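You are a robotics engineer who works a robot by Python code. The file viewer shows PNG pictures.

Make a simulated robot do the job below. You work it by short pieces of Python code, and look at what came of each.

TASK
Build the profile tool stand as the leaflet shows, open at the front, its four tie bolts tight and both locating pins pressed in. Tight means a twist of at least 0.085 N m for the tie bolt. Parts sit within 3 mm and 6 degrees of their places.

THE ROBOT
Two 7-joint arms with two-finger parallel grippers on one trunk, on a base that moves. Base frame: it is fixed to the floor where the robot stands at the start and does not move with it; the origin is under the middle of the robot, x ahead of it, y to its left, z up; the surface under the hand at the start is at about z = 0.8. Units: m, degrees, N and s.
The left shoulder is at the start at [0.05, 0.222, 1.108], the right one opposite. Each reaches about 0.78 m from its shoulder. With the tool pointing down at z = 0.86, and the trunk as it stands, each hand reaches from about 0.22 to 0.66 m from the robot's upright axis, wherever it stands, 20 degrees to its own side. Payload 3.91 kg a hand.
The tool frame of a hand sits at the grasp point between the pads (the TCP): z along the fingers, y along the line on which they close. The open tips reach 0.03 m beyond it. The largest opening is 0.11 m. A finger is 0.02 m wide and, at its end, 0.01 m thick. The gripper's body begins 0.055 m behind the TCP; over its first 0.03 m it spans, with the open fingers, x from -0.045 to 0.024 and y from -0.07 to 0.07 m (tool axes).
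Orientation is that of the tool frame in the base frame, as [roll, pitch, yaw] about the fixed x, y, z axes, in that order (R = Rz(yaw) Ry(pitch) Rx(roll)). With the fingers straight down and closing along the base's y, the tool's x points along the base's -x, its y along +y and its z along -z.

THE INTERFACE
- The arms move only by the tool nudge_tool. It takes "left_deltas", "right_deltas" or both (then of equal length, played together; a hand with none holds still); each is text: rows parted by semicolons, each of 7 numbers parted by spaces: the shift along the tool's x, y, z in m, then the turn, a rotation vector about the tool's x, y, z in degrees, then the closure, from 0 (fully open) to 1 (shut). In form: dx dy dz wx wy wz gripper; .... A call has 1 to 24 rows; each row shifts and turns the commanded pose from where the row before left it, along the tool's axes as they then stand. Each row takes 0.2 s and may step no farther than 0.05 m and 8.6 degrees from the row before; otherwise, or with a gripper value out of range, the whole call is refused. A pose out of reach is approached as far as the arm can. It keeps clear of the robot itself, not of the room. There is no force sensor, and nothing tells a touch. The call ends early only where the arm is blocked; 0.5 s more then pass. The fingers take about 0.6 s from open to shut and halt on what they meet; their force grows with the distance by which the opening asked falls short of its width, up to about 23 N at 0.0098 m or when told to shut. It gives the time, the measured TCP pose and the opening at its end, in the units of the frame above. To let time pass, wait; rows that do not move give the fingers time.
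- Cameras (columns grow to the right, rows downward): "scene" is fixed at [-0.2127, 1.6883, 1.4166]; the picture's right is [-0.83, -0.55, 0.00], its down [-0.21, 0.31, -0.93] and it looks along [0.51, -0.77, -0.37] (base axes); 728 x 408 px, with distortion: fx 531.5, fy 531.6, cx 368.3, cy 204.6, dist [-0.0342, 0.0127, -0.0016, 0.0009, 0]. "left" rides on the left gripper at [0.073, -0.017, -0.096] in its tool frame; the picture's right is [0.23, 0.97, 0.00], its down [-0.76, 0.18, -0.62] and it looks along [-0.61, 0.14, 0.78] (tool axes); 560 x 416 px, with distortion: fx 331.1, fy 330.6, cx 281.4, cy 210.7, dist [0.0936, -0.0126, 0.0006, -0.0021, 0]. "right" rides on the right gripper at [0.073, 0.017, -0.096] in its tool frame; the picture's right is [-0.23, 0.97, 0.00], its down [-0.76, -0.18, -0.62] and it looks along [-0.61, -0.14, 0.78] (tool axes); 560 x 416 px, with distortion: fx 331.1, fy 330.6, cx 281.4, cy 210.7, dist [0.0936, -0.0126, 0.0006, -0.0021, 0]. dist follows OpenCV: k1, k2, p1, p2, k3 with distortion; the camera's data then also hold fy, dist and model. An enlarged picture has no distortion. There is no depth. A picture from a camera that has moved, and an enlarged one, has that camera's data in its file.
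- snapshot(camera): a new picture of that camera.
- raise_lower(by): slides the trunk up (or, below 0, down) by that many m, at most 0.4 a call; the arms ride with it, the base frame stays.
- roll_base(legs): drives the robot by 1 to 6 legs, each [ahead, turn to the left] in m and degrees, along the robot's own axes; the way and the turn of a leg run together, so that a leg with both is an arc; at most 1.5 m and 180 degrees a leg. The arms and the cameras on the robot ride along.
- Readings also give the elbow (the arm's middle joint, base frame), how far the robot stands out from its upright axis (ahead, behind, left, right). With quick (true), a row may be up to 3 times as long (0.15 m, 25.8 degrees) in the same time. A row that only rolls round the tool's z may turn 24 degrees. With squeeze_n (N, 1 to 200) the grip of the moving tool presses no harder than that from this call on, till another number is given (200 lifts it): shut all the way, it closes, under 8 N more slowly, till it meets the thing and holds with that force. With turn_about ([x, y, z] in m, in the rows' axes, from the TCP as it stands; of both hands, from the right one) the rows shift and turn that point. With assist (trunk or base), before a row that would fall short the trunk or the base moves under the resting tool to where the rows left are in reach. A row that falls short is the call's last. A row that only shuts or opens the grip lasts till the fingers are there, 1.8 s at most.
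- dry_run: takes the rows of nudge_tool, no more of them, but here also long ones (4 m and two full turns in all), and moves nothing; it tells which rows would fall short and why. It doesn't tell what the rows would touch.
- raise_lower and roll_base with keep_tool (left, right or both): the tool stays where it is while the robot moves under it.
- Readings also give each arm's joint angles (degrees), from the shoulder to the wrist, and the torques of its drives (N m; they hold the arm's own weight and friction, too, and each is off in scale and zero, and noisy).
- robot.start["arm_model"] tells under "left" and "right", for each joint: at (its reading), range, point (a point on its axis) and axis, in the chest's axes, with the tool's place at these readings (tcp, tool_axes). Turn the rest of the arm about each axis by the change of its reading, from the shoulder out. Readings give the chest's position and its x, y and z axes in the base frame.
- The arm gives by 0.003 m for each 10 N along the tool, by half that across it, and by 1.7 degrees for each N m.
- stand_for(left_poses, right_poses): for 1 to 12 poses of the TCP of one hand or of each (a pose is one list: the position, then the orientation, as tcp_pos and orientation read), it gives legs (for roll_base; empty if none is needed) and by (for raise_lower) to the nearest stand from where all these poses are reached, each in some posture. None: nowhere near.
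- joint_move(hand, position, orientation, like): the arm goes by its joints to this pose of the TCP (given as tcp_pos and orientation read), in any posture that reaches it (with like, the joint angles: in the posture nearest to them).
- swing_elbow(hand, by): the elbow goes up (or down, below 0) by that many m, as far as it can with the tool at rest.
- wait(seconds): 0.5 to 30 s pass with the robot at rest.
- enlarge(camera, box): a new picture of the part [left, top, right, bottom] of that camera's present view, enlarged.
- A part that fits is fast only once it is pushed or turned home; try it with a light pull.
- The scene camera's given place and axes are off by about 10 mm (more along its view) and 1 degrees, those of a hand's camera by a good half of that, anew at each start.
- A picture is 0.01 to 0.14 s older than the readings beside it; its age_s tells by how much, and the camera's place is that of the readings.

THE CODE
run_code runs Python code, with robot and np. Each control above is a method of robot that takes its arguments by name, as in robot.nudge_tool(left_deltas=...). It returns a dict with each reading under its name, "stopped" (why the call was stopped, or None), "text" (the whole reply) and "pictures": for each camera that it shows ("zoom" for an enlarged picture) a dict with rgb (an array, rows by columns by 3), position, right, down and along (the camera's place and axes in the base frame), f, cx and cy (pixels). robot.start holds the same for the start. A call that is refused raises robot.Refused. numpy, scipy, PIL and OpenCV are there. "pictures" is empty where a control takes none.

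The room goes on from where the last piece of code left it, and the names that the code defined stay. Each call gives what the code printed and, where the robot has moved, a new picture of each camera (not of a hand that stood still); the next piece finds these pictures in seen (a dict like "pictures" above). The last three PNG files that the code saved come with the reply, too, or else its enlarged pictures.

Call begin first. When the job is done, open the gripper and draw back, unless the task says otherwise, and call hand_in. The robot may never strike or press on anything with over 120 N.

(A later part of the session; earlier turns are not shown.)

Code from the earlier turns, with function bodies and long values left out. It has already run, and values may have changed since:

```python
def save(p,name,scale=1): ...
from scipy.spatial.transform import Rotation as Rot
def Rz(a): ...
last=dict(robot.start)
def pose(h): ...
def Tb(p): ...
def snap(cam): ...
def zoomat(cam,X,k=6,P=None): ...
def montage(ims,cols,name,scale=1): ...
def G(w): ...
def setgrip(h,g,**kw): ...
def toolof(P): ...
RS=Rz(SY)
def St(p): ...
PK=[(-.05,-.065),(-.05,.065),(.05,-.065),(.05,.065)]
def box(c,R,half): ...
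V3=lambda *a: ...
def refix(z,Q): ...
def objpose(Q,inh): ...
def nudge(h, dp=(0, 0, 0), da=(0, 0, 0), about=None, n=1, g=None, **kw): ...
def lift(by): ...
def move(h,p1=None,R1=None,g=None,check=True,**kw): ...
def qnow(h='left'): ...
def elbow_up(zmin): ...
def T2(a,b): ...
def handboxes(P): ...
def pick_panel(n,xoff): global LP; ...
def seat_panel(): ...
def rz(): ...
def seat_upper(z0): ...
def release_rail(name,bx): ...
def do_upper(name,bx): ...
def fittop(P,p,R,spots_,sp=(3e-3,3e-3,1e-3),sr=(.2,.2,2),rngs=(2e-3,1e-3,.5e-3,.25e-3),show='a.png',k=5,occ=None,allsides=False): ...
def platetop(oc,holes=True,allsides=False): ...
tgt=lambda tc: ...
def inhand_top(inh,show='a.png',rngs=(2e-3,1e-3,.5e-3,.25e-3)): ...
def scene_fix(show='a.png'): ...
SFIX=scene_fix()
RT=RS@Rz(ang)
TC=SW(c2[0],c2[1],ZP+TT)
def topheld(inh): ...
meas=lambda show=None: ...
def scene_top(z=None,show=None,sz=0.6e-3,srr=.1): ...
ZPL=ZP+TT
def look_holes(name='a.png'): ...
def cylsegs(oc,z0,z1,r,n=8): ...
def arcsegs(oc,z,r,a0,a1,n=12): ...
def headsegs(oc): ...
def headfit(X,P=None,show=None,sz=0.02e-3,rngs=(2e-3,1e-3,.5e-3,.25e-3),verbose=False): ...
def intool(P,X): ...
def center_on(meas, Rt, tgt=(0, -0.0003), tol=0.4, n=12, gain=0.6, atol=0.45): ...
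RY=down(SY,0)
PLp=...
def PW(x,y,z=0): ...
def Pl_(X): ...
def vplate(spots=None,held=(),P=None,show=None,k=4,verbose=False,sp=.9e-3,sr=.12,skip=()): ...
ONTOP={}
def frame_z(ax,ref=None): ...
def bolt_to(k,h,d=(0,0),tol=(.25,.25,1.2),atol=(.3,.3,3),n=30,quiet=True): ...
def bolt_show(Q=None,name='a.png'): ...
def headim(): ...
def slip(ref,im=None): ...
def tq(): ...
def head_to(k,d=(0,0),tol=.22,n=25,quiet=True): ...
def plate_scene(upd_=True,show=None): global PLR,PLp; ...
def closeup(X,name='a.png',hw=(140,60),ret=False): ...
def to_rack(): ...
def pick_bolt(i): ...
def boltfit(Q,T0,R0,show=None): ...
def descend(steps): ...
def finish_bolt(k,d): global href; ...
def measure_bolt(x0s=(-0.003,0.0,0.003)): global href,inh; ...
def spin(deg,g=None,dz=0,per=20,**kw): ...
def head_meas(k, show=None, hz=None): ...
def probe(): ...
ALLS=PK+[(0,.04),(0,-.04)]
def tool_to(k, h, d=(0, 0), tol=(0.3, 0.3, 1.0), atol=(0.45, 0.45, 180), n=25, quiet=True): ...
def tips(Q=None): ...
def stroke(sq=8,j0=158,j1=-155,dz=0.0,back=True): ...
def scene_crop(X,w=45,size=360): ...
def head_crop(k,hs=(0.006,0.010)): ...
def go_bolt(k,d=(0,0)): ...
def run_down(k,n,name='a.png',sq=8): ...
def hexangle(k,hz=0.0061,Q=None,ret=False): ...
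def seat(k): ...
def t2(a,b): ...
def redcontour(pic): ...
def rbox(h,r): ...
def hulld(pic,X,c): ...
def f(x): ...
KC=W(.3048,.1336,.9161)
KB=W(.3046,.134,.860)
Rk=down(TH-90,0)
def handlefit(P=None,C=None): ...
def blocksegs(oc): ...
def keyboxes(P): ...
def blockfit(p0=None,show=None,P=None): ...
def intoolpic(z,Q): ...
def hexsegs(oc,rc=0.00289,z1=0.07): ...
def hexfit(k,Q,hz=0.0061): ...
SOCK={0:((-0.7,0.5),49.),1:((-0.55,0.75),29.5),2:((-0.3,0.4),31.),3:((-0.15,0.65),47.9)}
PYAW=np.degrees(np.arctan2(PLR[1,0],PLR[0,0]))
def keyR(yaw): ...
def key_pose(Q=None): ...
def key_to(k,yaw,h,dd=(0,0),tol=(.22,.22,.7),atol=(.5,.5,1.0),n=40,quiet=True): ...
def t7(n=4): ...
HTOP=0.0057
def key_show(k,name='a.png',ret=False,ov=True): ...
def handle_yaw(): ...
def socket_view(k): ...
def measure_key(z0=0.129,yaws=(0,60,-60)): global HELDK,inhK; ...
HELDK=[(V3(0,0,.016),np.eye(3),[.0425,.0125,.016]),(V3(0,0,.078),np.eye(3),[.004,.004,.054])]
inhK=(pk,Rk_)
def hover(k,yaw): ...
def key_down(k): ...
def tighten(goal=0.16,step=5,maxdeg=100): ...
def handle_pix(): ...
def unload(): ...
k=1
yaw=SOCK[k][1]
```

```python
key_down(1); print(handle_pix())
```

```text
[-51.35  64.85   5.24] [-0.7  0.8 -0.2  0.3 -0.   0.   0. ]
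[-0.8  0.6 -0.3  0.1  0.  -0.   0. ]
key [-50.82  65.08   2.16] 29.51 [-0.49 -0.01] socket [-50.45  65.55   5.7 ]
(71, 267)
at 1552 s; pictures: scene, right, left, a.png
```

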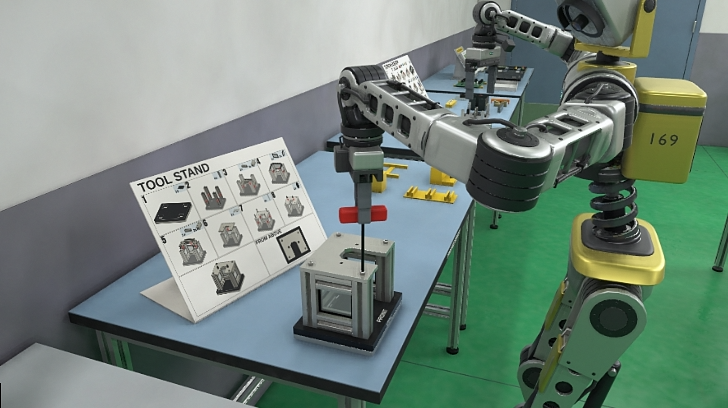

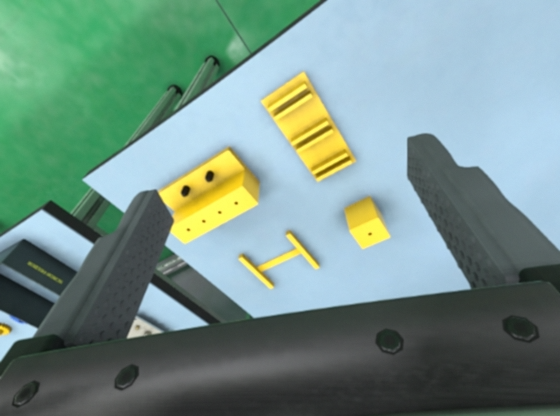

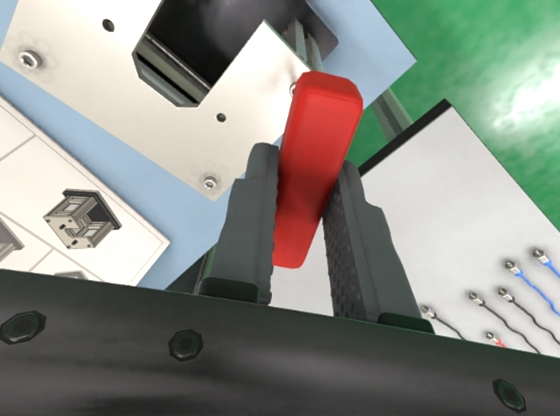

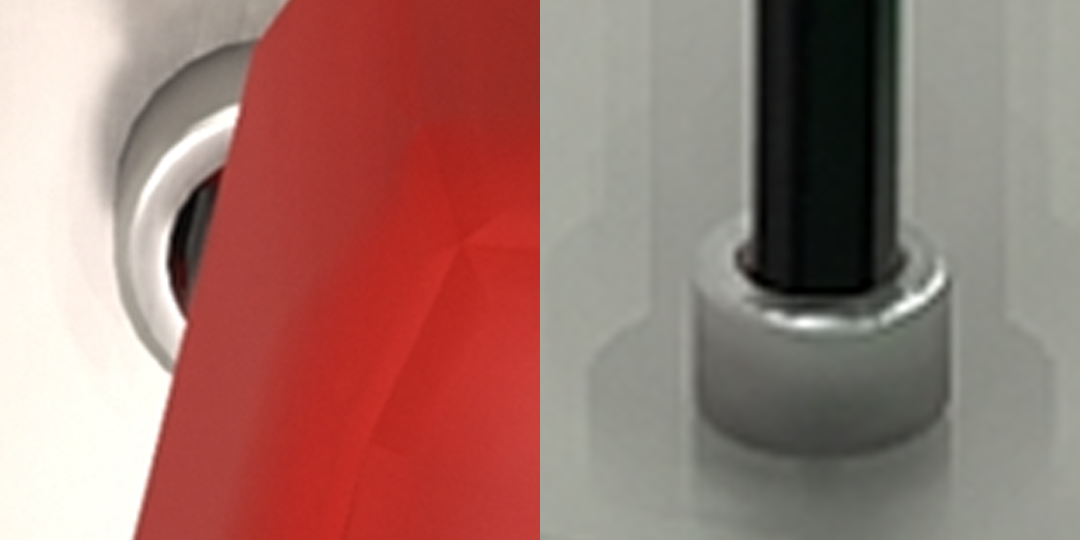

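```python
tighten(goal=0.165); unload(); lift(0.014); plate_scene()
SOCK[2]=((-0.3,0.3),31.)
k=2; yaw=SOCK[k][1]; hover(k,yaw)
```

```text
5:0.023 10:0.017 15:0.023 20:0.023 25:0.027 30:0.040 35:0.063 40:0.063 45:0.080 50:0.080 55:0.107 60:0.103 65:0.113 70:0.121 75:0.137 80:0.147 85:0.153 90:0.155 95:0.176 w 0.0213
 back 2.5 T -0.018
T -0.020 yaw -60.6 (71, 267)
[-50.5  64.7   1.7] [ 1.4  0.1  1.3 -0.3  0.  -0.1 -0. ] (71, 267)
[-50.9  64.9   3.8] [ 1.7 -0.4  1.7 -0.6 -0.1 -0.2 -0. ] (71, 267)
[-50.3  65.2   6.8] [-0.1 -0.8  0.  -0.2  0.  -0.   0. ] (71, 268)
fit: n 1148 / 1169 med|e| mm 0.038 in0.1: 0.83 moved [-0.09  0.04  0.02] [-0.   -0.01 -0.03]
plate [0.22 0.54 0.22] [-0.   -0.04 -0.18]
servo ok 1 [-0.86 -0.78 -0.76] [ 0.12  0.04 -0.1 ]
servo ok 16 [-0.19  0.04  0.09] [ 0.15  0.07 -0.05]
key [ 49.51 -64.66   8.09] 31.1 [-0.28 -0.08] socket [ 49.7 -64.7   5.7]
[  86.3   40.8  -74.8   86.5   86.3 -102.7   76.1]
at 1622 s; pictures: scene, right, left, a.png
```

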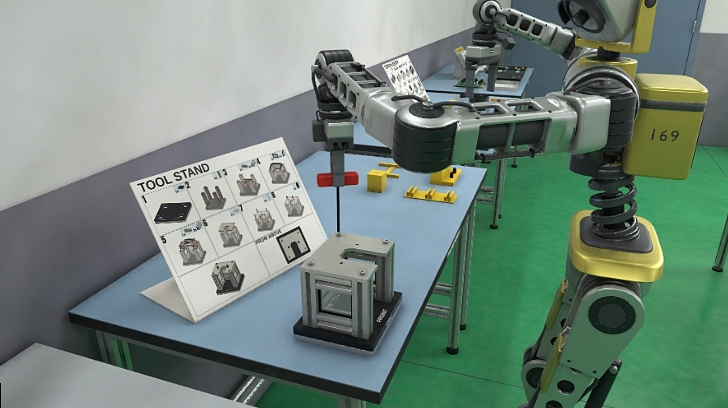

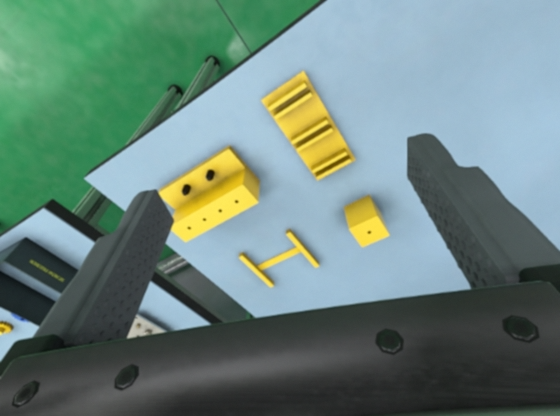

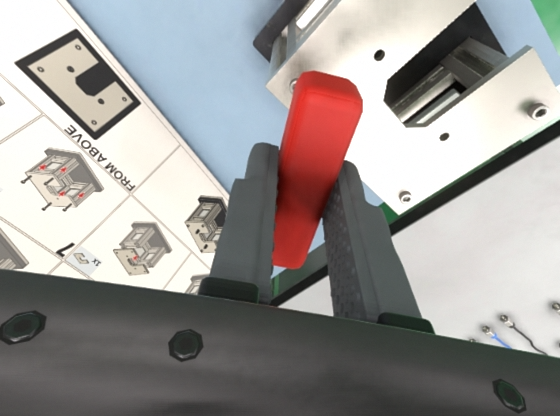

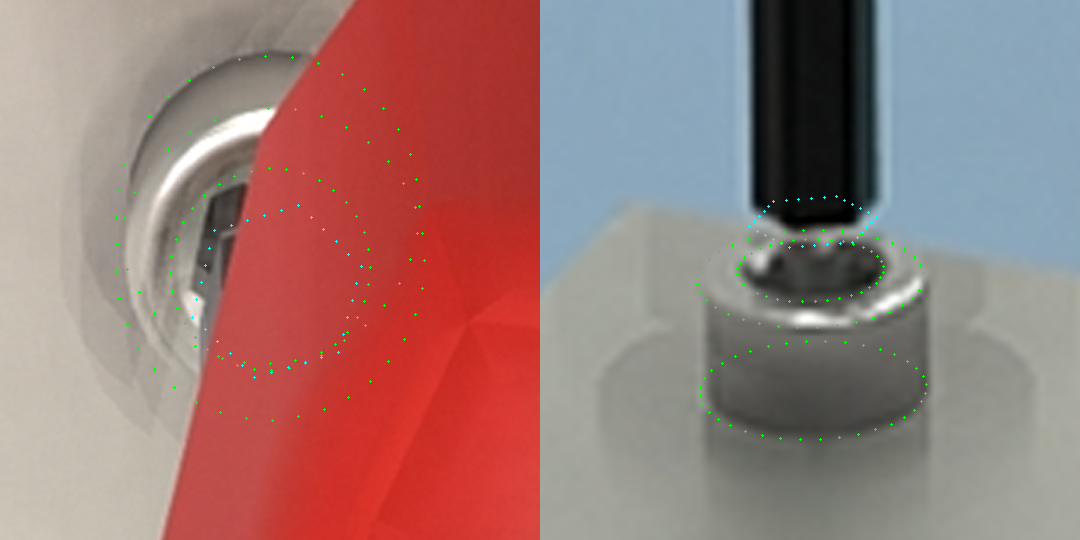

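```python
key_down(2); print(handle_pix())
```

```text
[ 49.75 -64.78   5.51] [-0.9  0.  -0.1  0.1 -0.1  0.2 -0.1]
[-0.9  0.9 -0.3  0.3 -0.   0.2 -0. ]
key [ 49.68 -64.81   1.38] 31.09 [-0.32 -0.08] socket [ 49.7 -64.7   5.7]
(71, 268)
at 1623 s; pictures: scene, right, left, a.png
```

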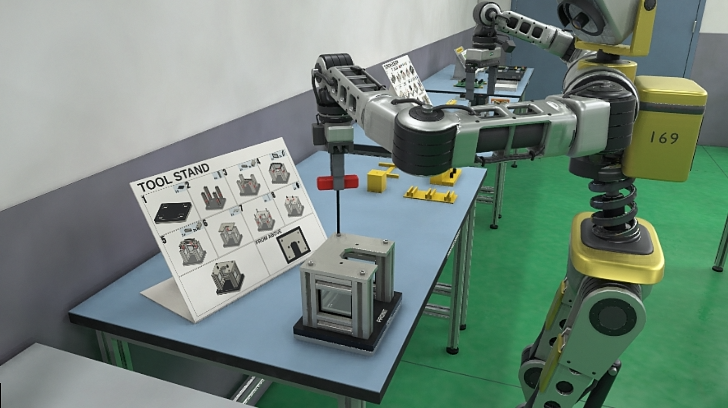

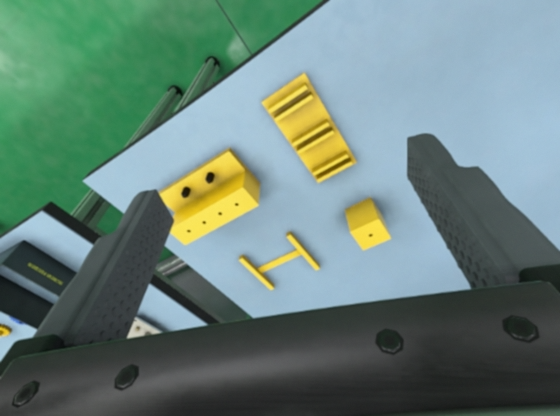

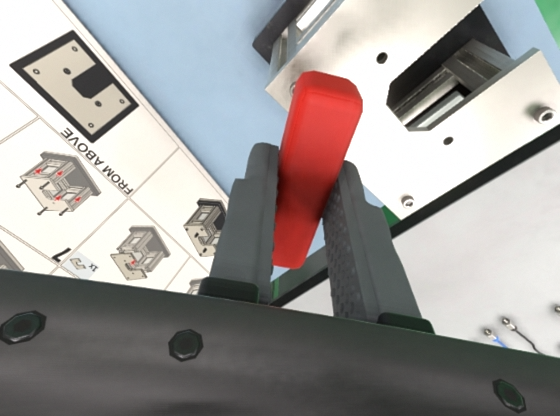

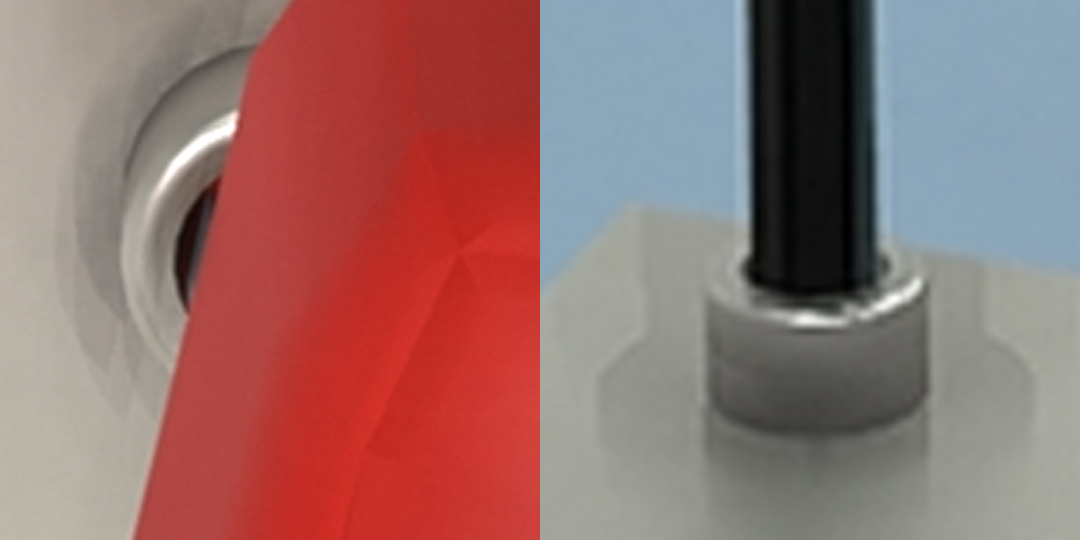

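```python
tighten(goal=0.165,maxdeg=120); unload(); lift(0.016); plate_scene()
def socket_view(k):
    move('left',PW(PK[k][0]+0.028,PK[k][1]+0.055*(1 if k in(0,2) else -1),0.155),RY,verbose=False)
    Q=vplate(spots=ALLS,held=HELDK); im,uv,ph=hexfit(k,Q,HTOP); return (255*(im/255.)**1.5).astype(np.uint8)
ims={k:socket_view(k) for k in (2,3,1,0)}; montage([ims[k] for k in range(4)],2,'a.png',1.5)
```

```text
5:0.007 10:0.087 15:0.109 20:0.136 25:0.163 30:0.161 35:0.163 40:0.173 w 0.0213
 back 2.5 T -0.020
T -0.016 yaw -4.7 (71, 267)
[ 49.5 -65.3   2.3] [ 1.7 -0.1  1.2 -0.1 -0.  -0.1 -0. ] (71, 267)
[ 50.3 -65.1   7.2] [-0.2 -0.4 -0.2  0.2 -0.1 -0.   0. ] (71, 267)
[ 49.9 -64.9   7.5] [ 0.5 -0.5  0.2 -0.3  0.1 -0.1  0. ] (71, 267)
fit: n 1170 / 1171 med|e| mm 0.043 in0.1: 0.80 moved [-0.09  0.25  0.01] [-0.01  0.01  0.07]
plate [0.19 0.8  0.24] [-0.01 -0.03 -0.11]
at 1668 s; pictures: scene, right, left, a.png
```

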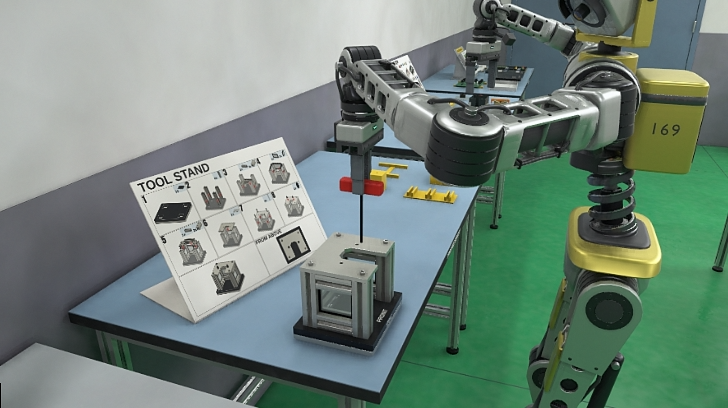

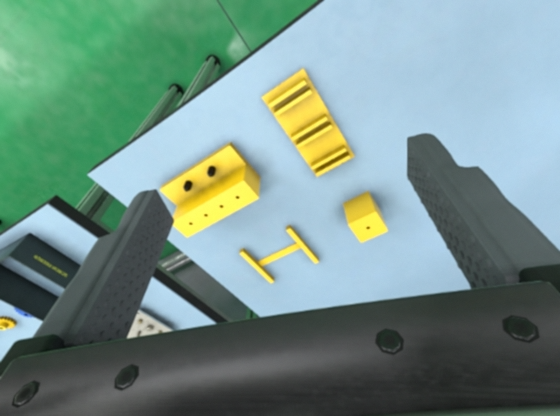

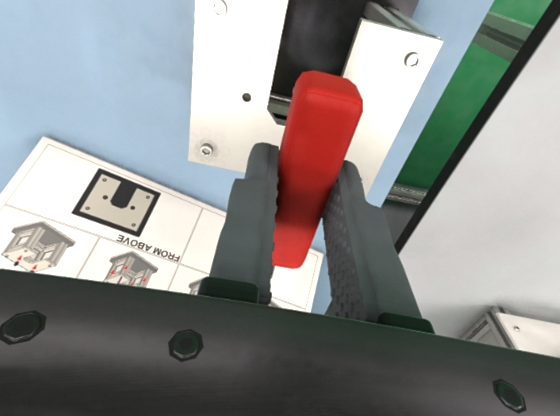

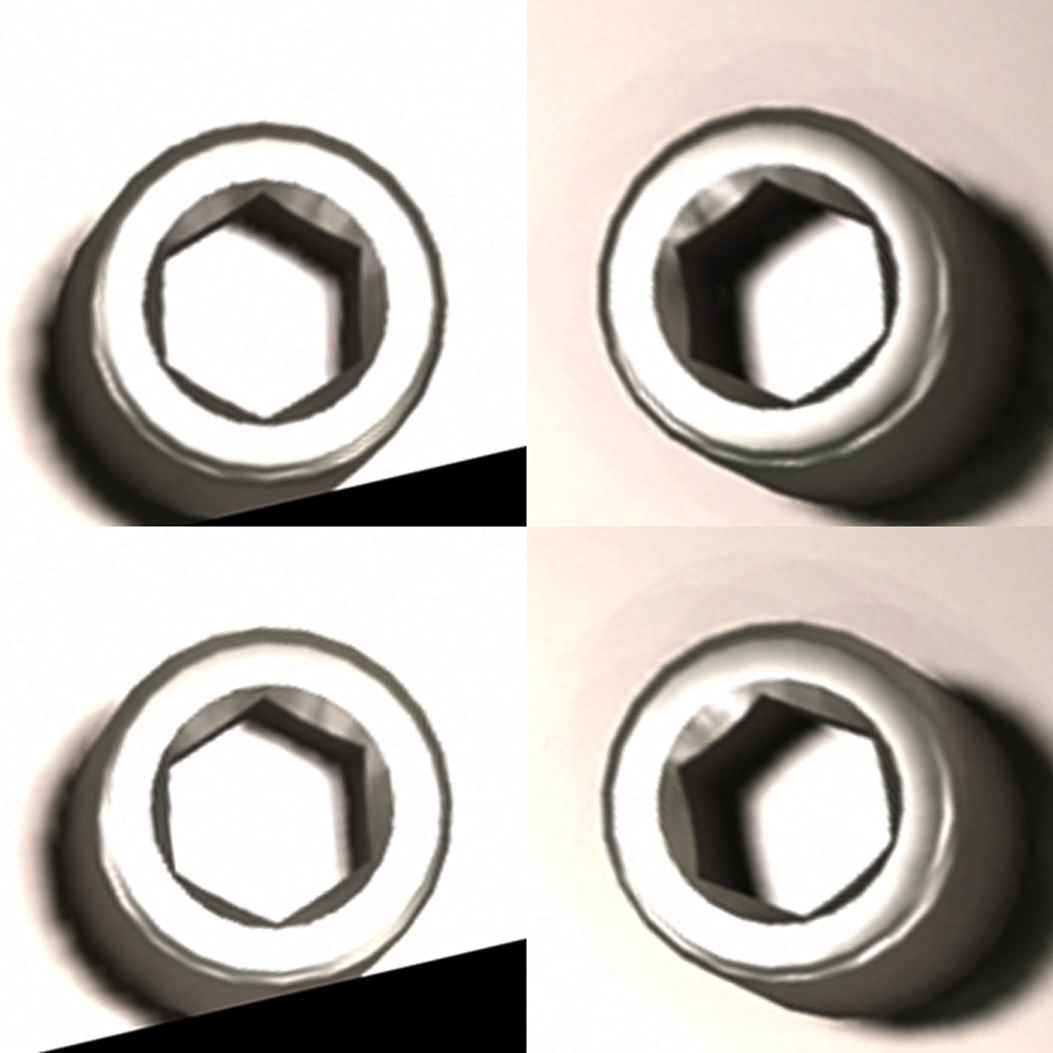

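```python
PLp=PLp*[1,1,0]+[0,0,ZPL]; PLR=Rz(PYAW)
def plate_scene(upd_=True,show=None):
    global PLp,PLR,PYAW
    Ps=refix(snap('scene'),SFIX); Ps['fix']=SFIX['fix']; Pl=snap('left'); B=handboxes(Pl); tp,tR=toolof(Pl); B.append(box(tp+tR@[.07,-.017,-.1],tR,[.03,.03,.03]))
    B+=[box(PW(x,y,h/2),PLR,[r,r,h/2]) for x,y,r,h in ONTOP.values()]
    p,R=fittop(Ps,PLp,PLR,[(0,.04),(0,-.04)],sp=(3e-3,3e-3,.005e-3),sr=(.003,.003,.5),rngs=(2e-3,1.2e-3,.8e-3,.5e-3),show=show,k=6,occ=B,allsides=True)
    print('plate',((St(p)-St(TC))*1000).round(2),np.degrees(RS.T@Rot.from_matrix(R@RT.T).as_rotvec()).round(2))
    if upd_: PYAW=np.degrees(np.arctan2(R[1,0],R[0,0])); PLp,PLR=p*[1,1,0]+[0,0,ZPL],Rz(PYAW)
plate_scene(); HTOP=0.006
SOCK={0:((-0.6,0.15),0.5),1:((-0.6,0.2),6.8),2:((-0.3,-0.1),2.8),3:((-0.3,0.1),10.4)}
k=0; yaw=SOCK[k][1]; hover(k,yaw)
```

```text
fit: n 1170 / 1176 med|e| mm 0.045 in0.1: 0.81 moved [ 0.25 -0.29  0.  ] [-0.   -0.   -0.07]
plate [0.37 0.46 0.  ] [-0.  -0.  -0.1]
servo ok 2 [ 0.29  0.31 -0.08] [0.18 0.24 0.03]
servo ok 11 [ 0.01 -0.18 -0.51] [0.21 0.31 0.1 ]
key [-50.59 -65.02   7.48] 0.59 [0.01 0.05] socket [-50.6  -64.85   6.  ]
[  84.8   53.3  -73.6  113.    92.1 -102.7   60.4]
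at 1675 s; pictures: scene, right, left, a.png
```

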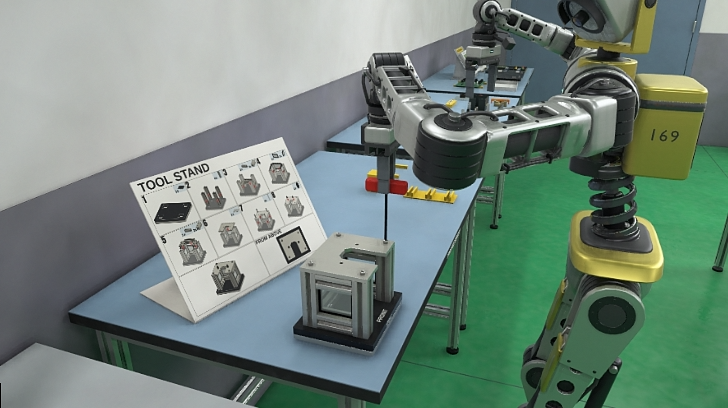

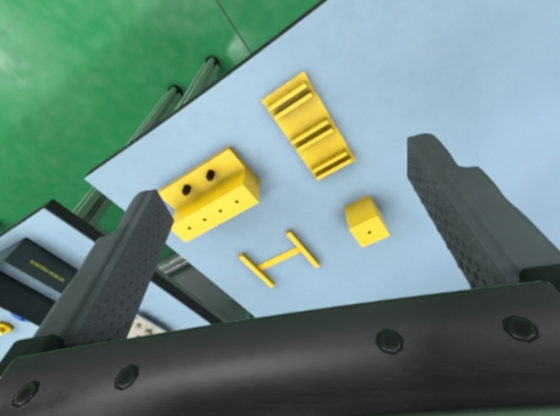

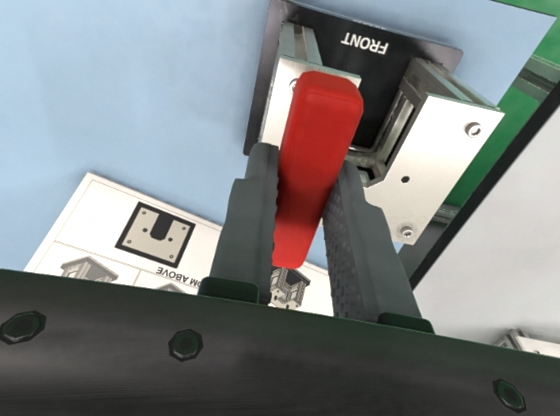

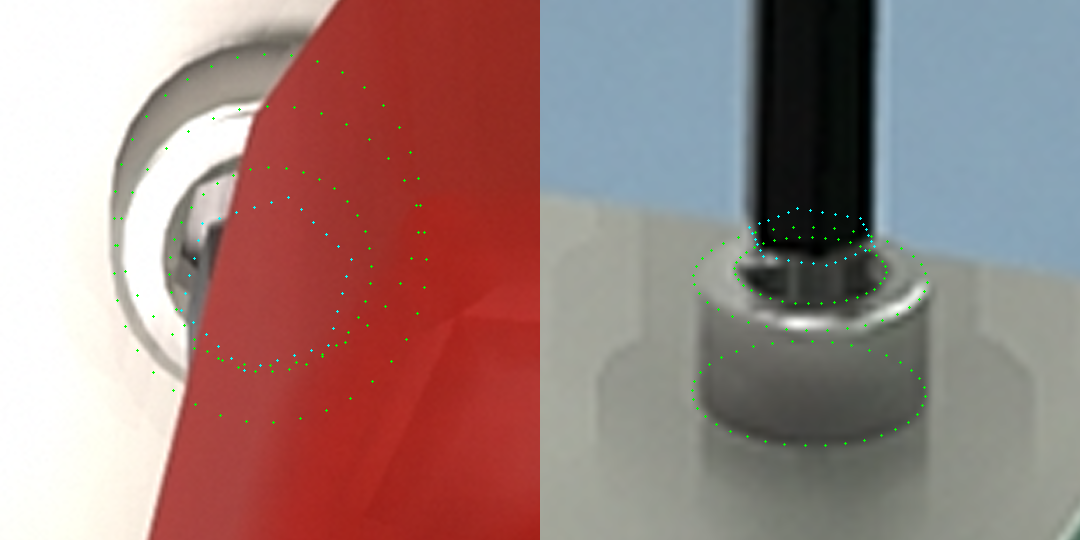

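```python
key_down(0); print(handle_pix())
tighten(goal=0.155,step=3,maxdeg=45); unload()
```

```text
[-50.93 -65.3    5.49] [-0.7 -0.1 -0.4  0.2 -0.1  0.1 -0.1]
[-0.7  0.1 -0.3  0.1 -0.   0.  -0.1]
key [-50.74 -64.96   1.37] 0.53 [-0.04  0.03] socket [-50.6  -64.85   6.  ]
(71, 268)
3:0.010 6:0.007 9:0.003 12:0.139 15:0.180 w 0.0213
 back 2.5 T -0.030
 back 5.0 T -0.020
T -0.014 yaw -7.7 (71, 267)
[-50.5 -64.9   2.9] [ 0.8 -0.7  0.5 -0.3  0.  -0.1  0. ] (71, 267)
[-50.3 -64.9   5.4] [ 0.4 -0.6  0.1 -0.3  0.  -0.   0. ] (71, 267)
[-50.3 -64.8   7.4] [0.2 0.3 0.3 0.1 0.1 0.  0. ] (71, 267)
at 1700 s; pictures: scene, left, a.png
```

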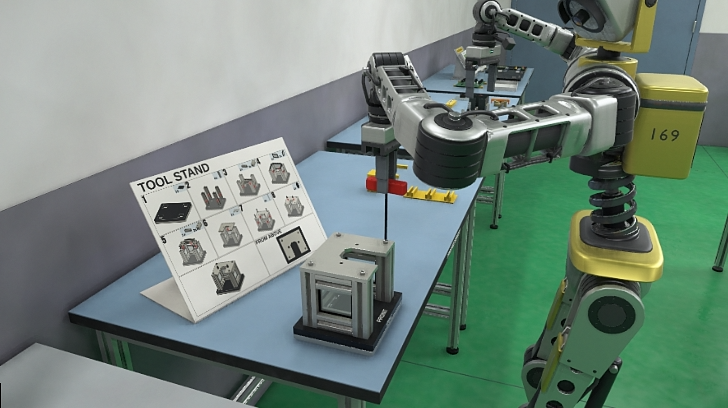

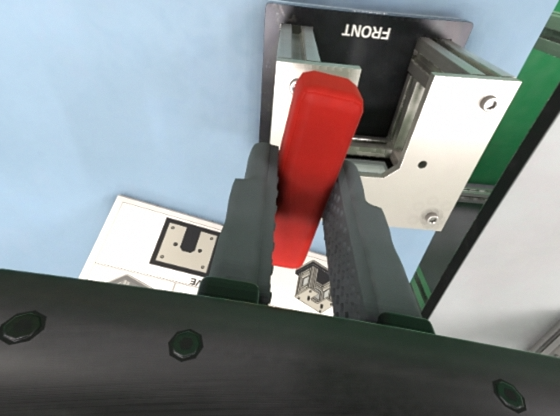

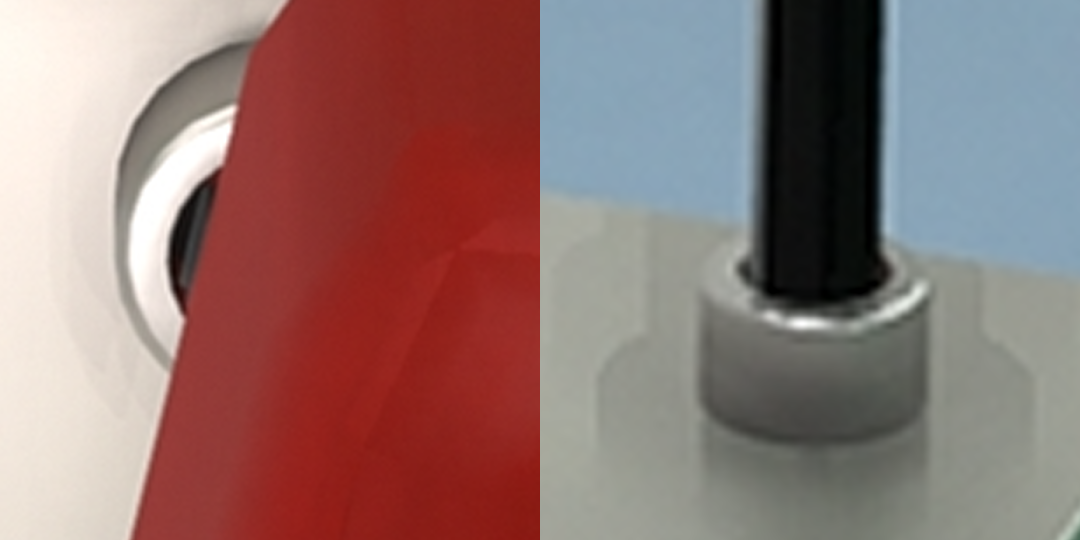

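```python
lift(0.016); k=3; yaw=SOCK[k][1]; SOCK[3]=((-0.4,0.05),10.4); hover(k,yaw)
```

```text
servo ok 1 [-0.29 -0.98  0.51] [ 0.07 -0.09  0.22]
servo ok 9 [-0.14 -0.07 -0.59] [ 0.01 -0.17  0.22]
key [49.46 64.98  7.41] 10.62 [-0.52  0.19] socket [49.6  65.05  6.  ]
[  85.4   54.7  -73.7   81.5   85.4 -102.    36.9]
at 1708 s; pictures: scene, left, a.png
```

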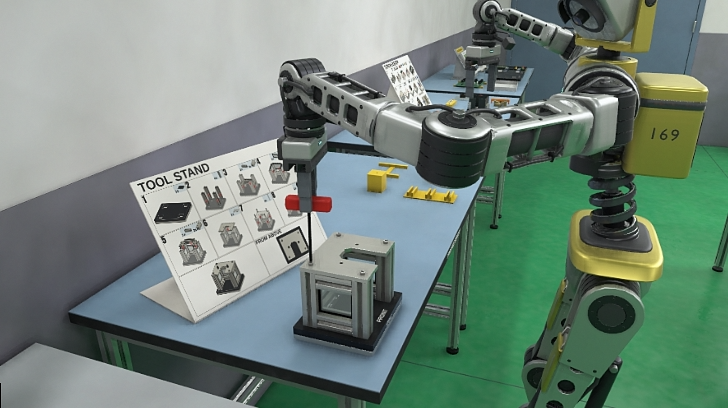

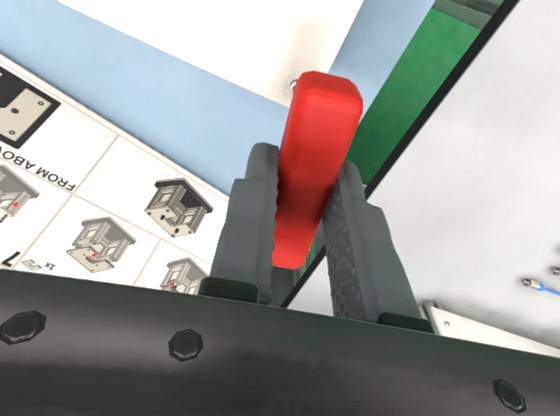

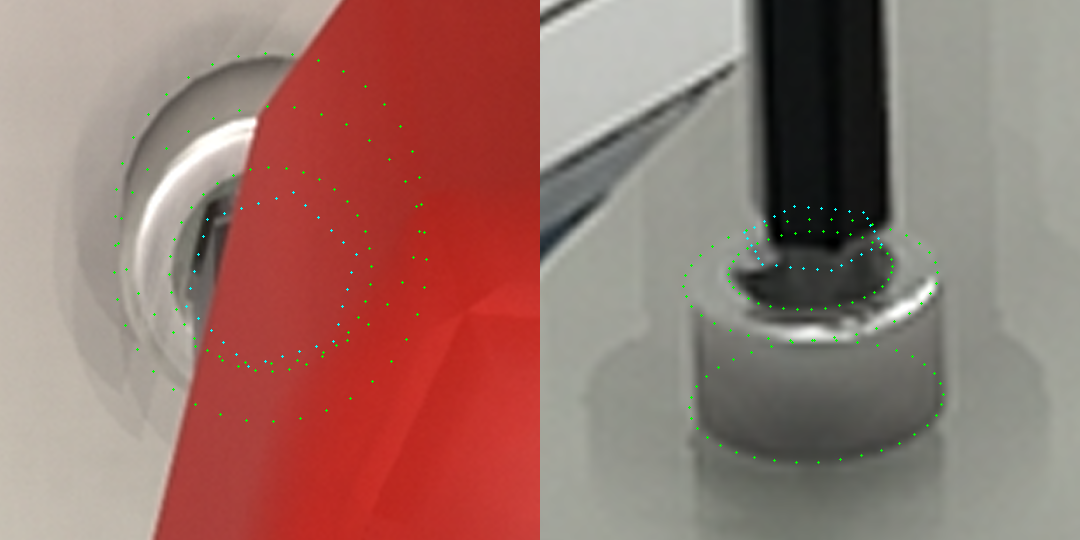

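```python
okk,Q=key_to(3,yaw,0.007,dd=(0.3,0.0)); key_show(3)
```

```text
servo ok 7 [-0.12  0.02 -0.21] [-0.01 -0.08  0.23]
key [49.78 65.05  6.79] 10.62 [-0.43  0.22] socket [49.6  65.05  6.  ]
at 1710 s; pictures: scene, a.png
```

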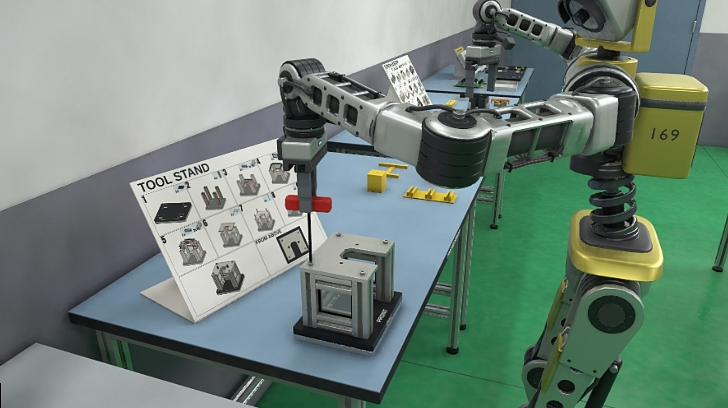

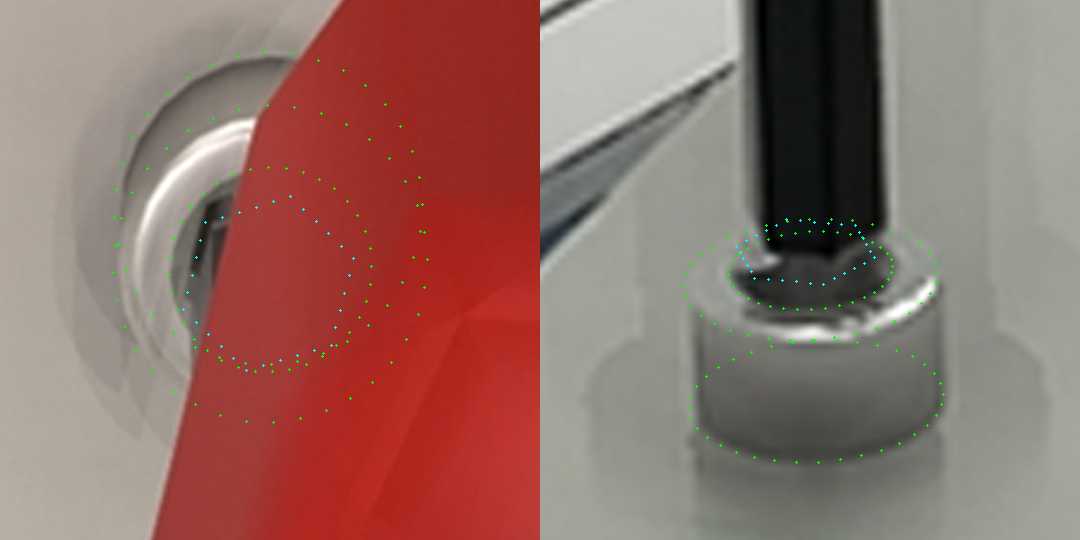

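```python
t0=tq(); lift(-0.003); print((tq()-t0).round(1)); lift(-0.002); print((tq()-t0).round(1)); key_show(3,ov=False); print(handle_pix())
tighten(goal=0.165,step=3,maxdeg=33); unload()
```

```text
[-0.8  0.1 -0.3 -0.2 -0.1  0.  -0. ]
[ 0.3  0.3  0.1 -0.1 -0.   0.1  0. ]
key [50.01 65.04  1.65] 10.6 [-0.34  0.25] socket [49.6  65.05  6.  ]
(71, 269)
3:0.007 6:0.027 9:0.020 12:0.149 15:0.157 18:0.180 w 0.0213
 back 2.5 T -0.028
 back 5.0 T -0.020
T -0.006 yaw -0.2 (71, 267)
[49.5 64.9  5.5] [-0.4 -0.  -0.1  0.  -0.   0.1  0. ] (71, 267)
[49.9 64.7  6.5] [ 0.3 -0.2  0.1 -0.3  0.  -0.1 -0. ] (71, 267)
[49.5 65.1  8.6] [ 0.2 -0.6 -0.  -0.3  0.  -0.1 -0. ] (71, 267)
at 1741 s; pictures: scene, left, a.png
```

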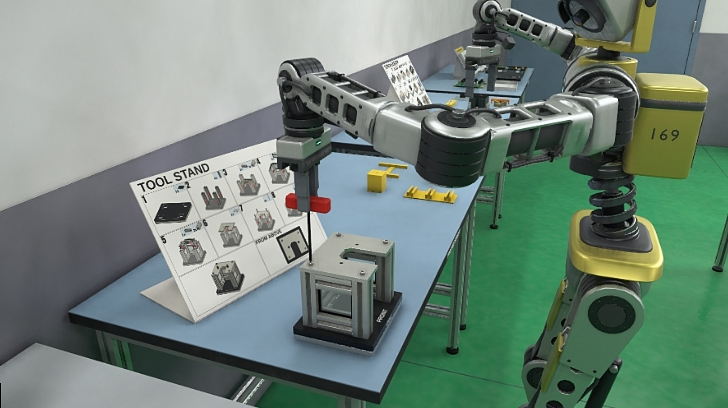

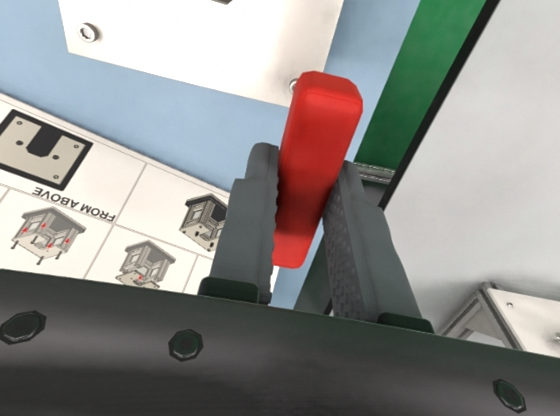

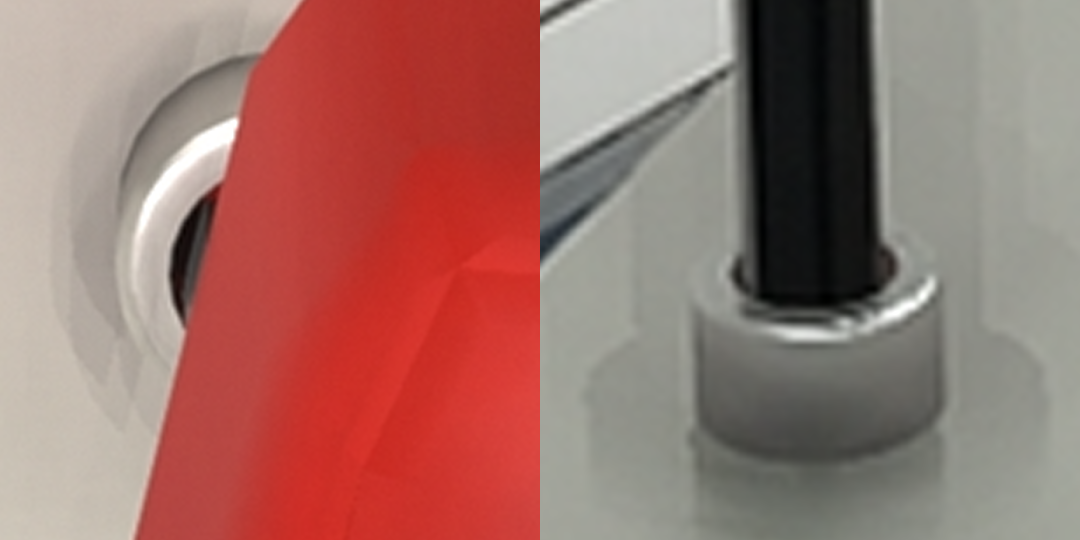

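```python
lift(0.016); plate_scene()
to_rack(); print(qnow(),handle_pix())
def keyboxes(P):
    tp,tR=toolof(P); return handboxes(P)+[box(tp+tR@[0,0,.0205],tR,[.0415,.012,.0135])]
move('left',KB+[0,0,0.132+0.07],Rk); elbow_up(last['chest position'][2]-0.03)
move('left',KB+[0,0,0.132+0.02],Rk)
def block_err(show=None):
    p,R,P=blockfit(show=show); T,_=objpose(P,inhK); return (T-p),P
for j in range(15):
    e,P=block_err('a.png'); print((Rk.T@e*1000).round(2))
    if np.abs(e[:2]).max()<0.0003: break
    d=np.sign(e)*np.maximum(np.abs(e)*.45,np.abs(e)-.0006); nudge('left',-d*[1,1,0])
lift(-(e[2]-0.004)); e,P=block_err('a.png'); print((Rk.T@e*1000).round(2))
closeup(KB+[0,0,.002],'b.png',hw=(90,35))
```

```text
fit: n 1160 / 1165 med|e| mm 0.049 in0.1: 0.80 moved [ 0.01 -0.03  0.  ] [-0.   -0.   -0.02]
plate [0.37 0.43 0.  ] [-0.   -0.   -0.13]
base [-0.3377  0.5688] hd -83.3 reading [-0.0605, 0.5683, -69.7]
base [-0.299  0.227] hd -83.4 reading [0.0546, 0.2484, -69.8]
base [-0.2992  0.2284] hd -61.9 reading [0.0605, 0.2545, -48.3]
[  87.4   60.6  -68.8  111.3   95.7 -108.2   51.4] (71, 269)
left at [0.6717 0.2978 1.0632] err mm [ 3.8 -1.7  1.2] deg [-0.07 -0.12  0.1 ] w 0.0213
left at [0.6659 0.3011 1.0109] err mm [-2.   1.6 -1.1] deg [ 0.02 -0.1   0.1 ] w 0.0213
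[  0.71  -0.97 -17.76]
[  0.62  -1.1  -18.35]
[  0.6   -1.08 -18.36]
[  0.87   0.   -18.43]
[ -0.15   0.26 -17.81]
[-0.2   0.38 -5.3 ]
at 1757 s; pictures: scene, right, left, a.png, b.png
```

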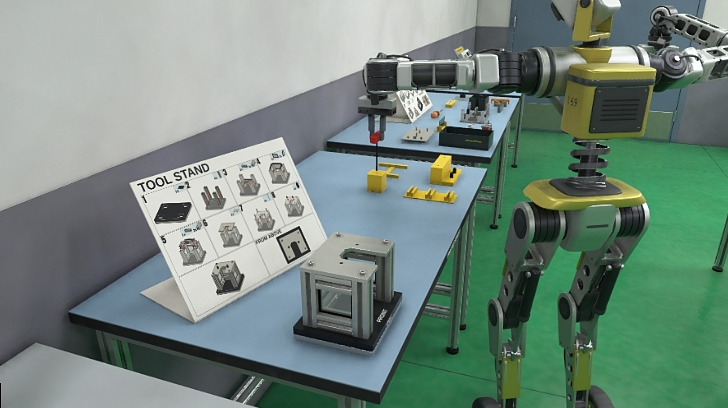

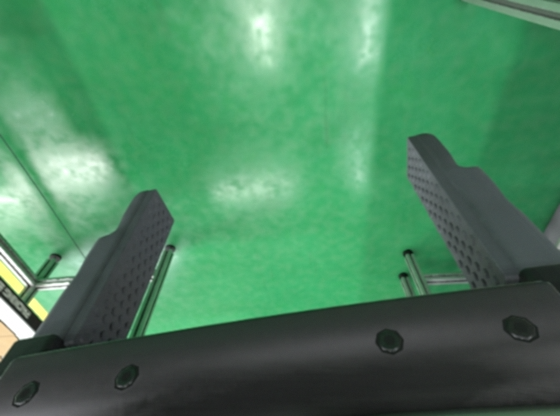

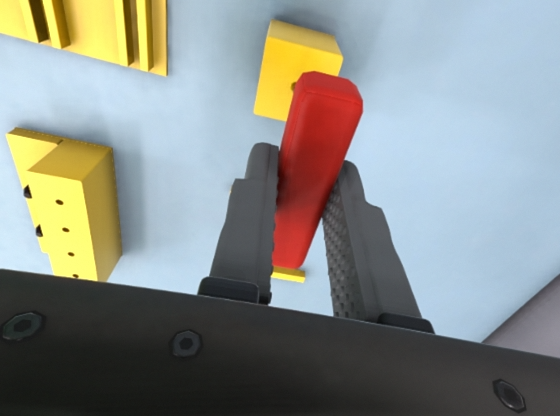

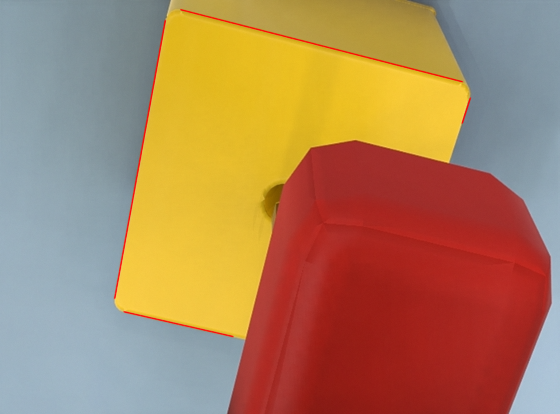

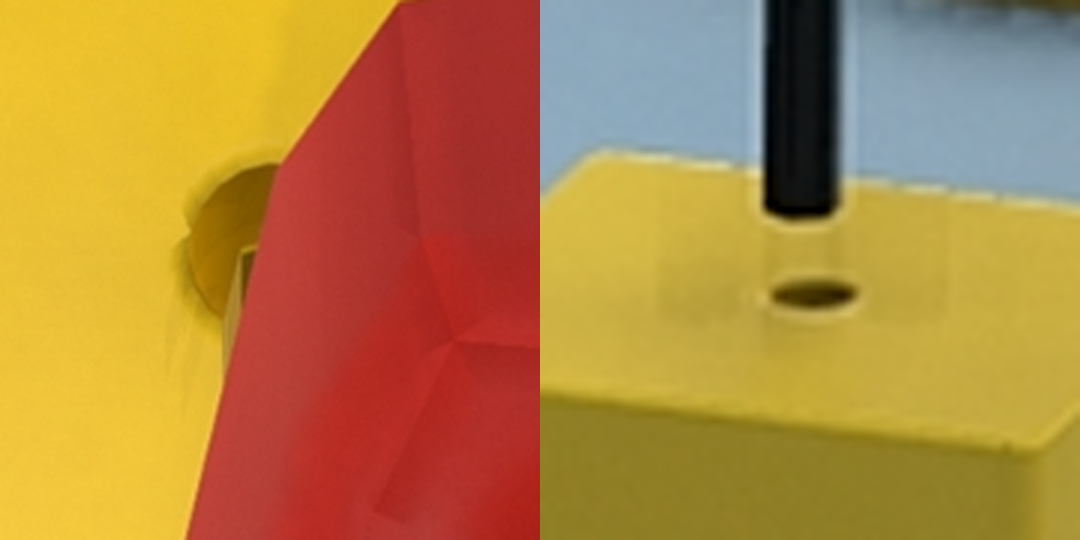

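```python
tgt=Rk@V3(-0.0001,-0.00055,0)
for j in range(20):
    e,P=block_err(); e=e-tgt; print((Rk.T@e*1000).round(2))
    if np.abs(e[:2]).max()<0.00027: break
    d=np.sign(e)*np.maximum(np.abs(e)*.45,np.abs(e)-.0006); nudge('left',-d*[1,1,0])
lift(-(e[2]-0.002)); e,P=block_err(); print((Rk.T@(e-tgt)*1000).round(2))
closeup(KB+[0,0,.002],'b.png',hw=(90,35))
```

```text
[-0.1   0.93 -5.29]
[ 0.68 -0.28 -4.92]
[-0.19 -0.06 -4.49]
[-0.46  0.32 -2.19]
at 1759 s; pictures: scene, left, b.png
```

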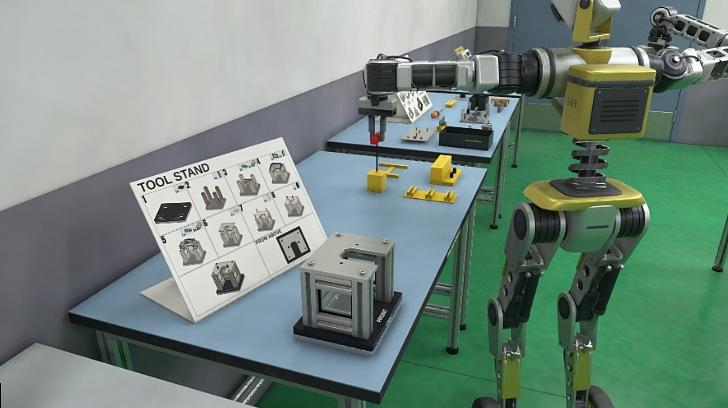

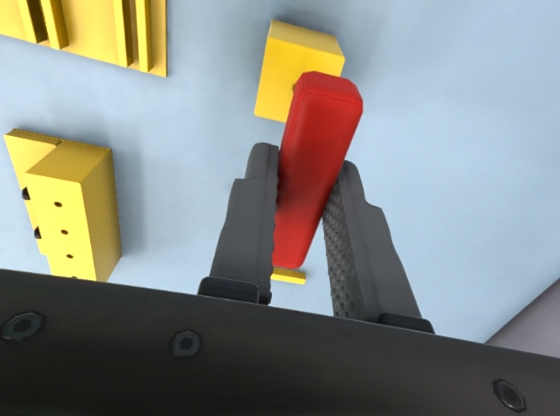

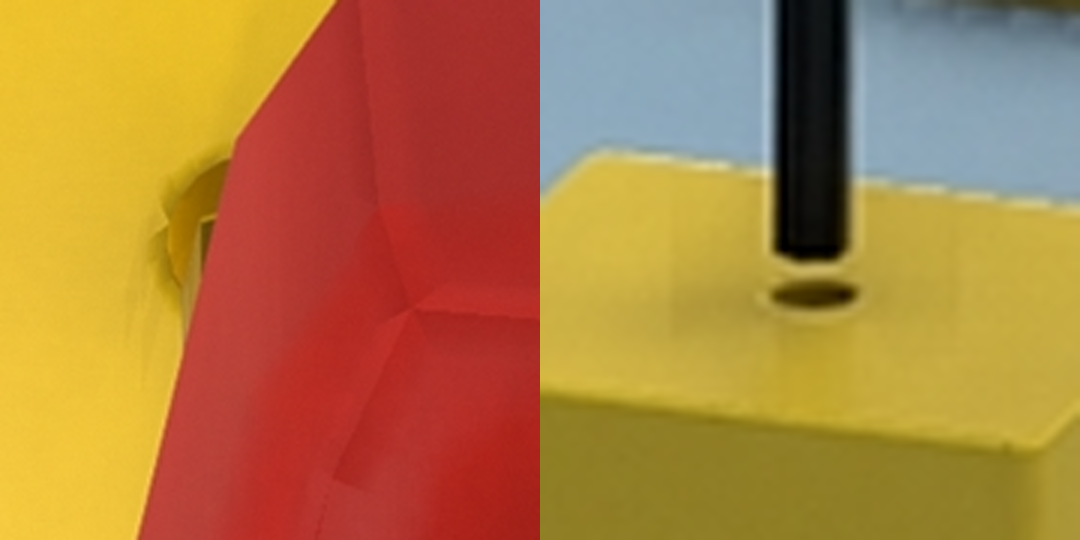

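```python
t0=tq(); h0=handle_pix(); good=True
for d in (0.004,0.004,0.01,0.02,0.014,0.005):
    lift(-d); hp=handle_pix(); dt=(tq()-t0); print(hp,dt.round(1),pose('left')[0][2])
    if abs(hp[1]-h0[1])>3 or np.abs(dt[:3]).max()>3: good=False; break
if good:
    setgrip('left',G(0.03)); setgrip('left',G(0.045)); lift(0.07)
    X,yw,P=handlefit(); print(Tb(X).round(4),yw,Tb(KC))
z=zoomat('scene',KB+[0,0,.04],6); save(z,'c.png',1.2)
```

```text
(71, 268) [ 0.5  0.3  0.2  0.2  0.  -0.   0. ] 0.992
(71, 268) [ 0.3 -0.   0.1 -0.1 -0.  -0.2  0. ] 0.9884
(71, 267) [-0.2  0.7 -0.1  0.4  0.   0.  -0. ] 0.9769
(71, 267) [-0.2 -0.1 -0.1  0.1 -0.  -0.   0. ] 0.9585
(71, 267) [-0.3  0.1 -0.1  0.2 -0.   0.   0. ] 0.9448
(71, 267) [ 0.4  0.6  0.1  0.2  0.   0.  -0. ] 0.9386
width 0.0302
width 0.0453
[0.3039 0.135  0.9156] 0.17620054257354828 [0.3048 0.1336 0.9161]
at 1766 s; pictures: scene, right, left, c.png
```

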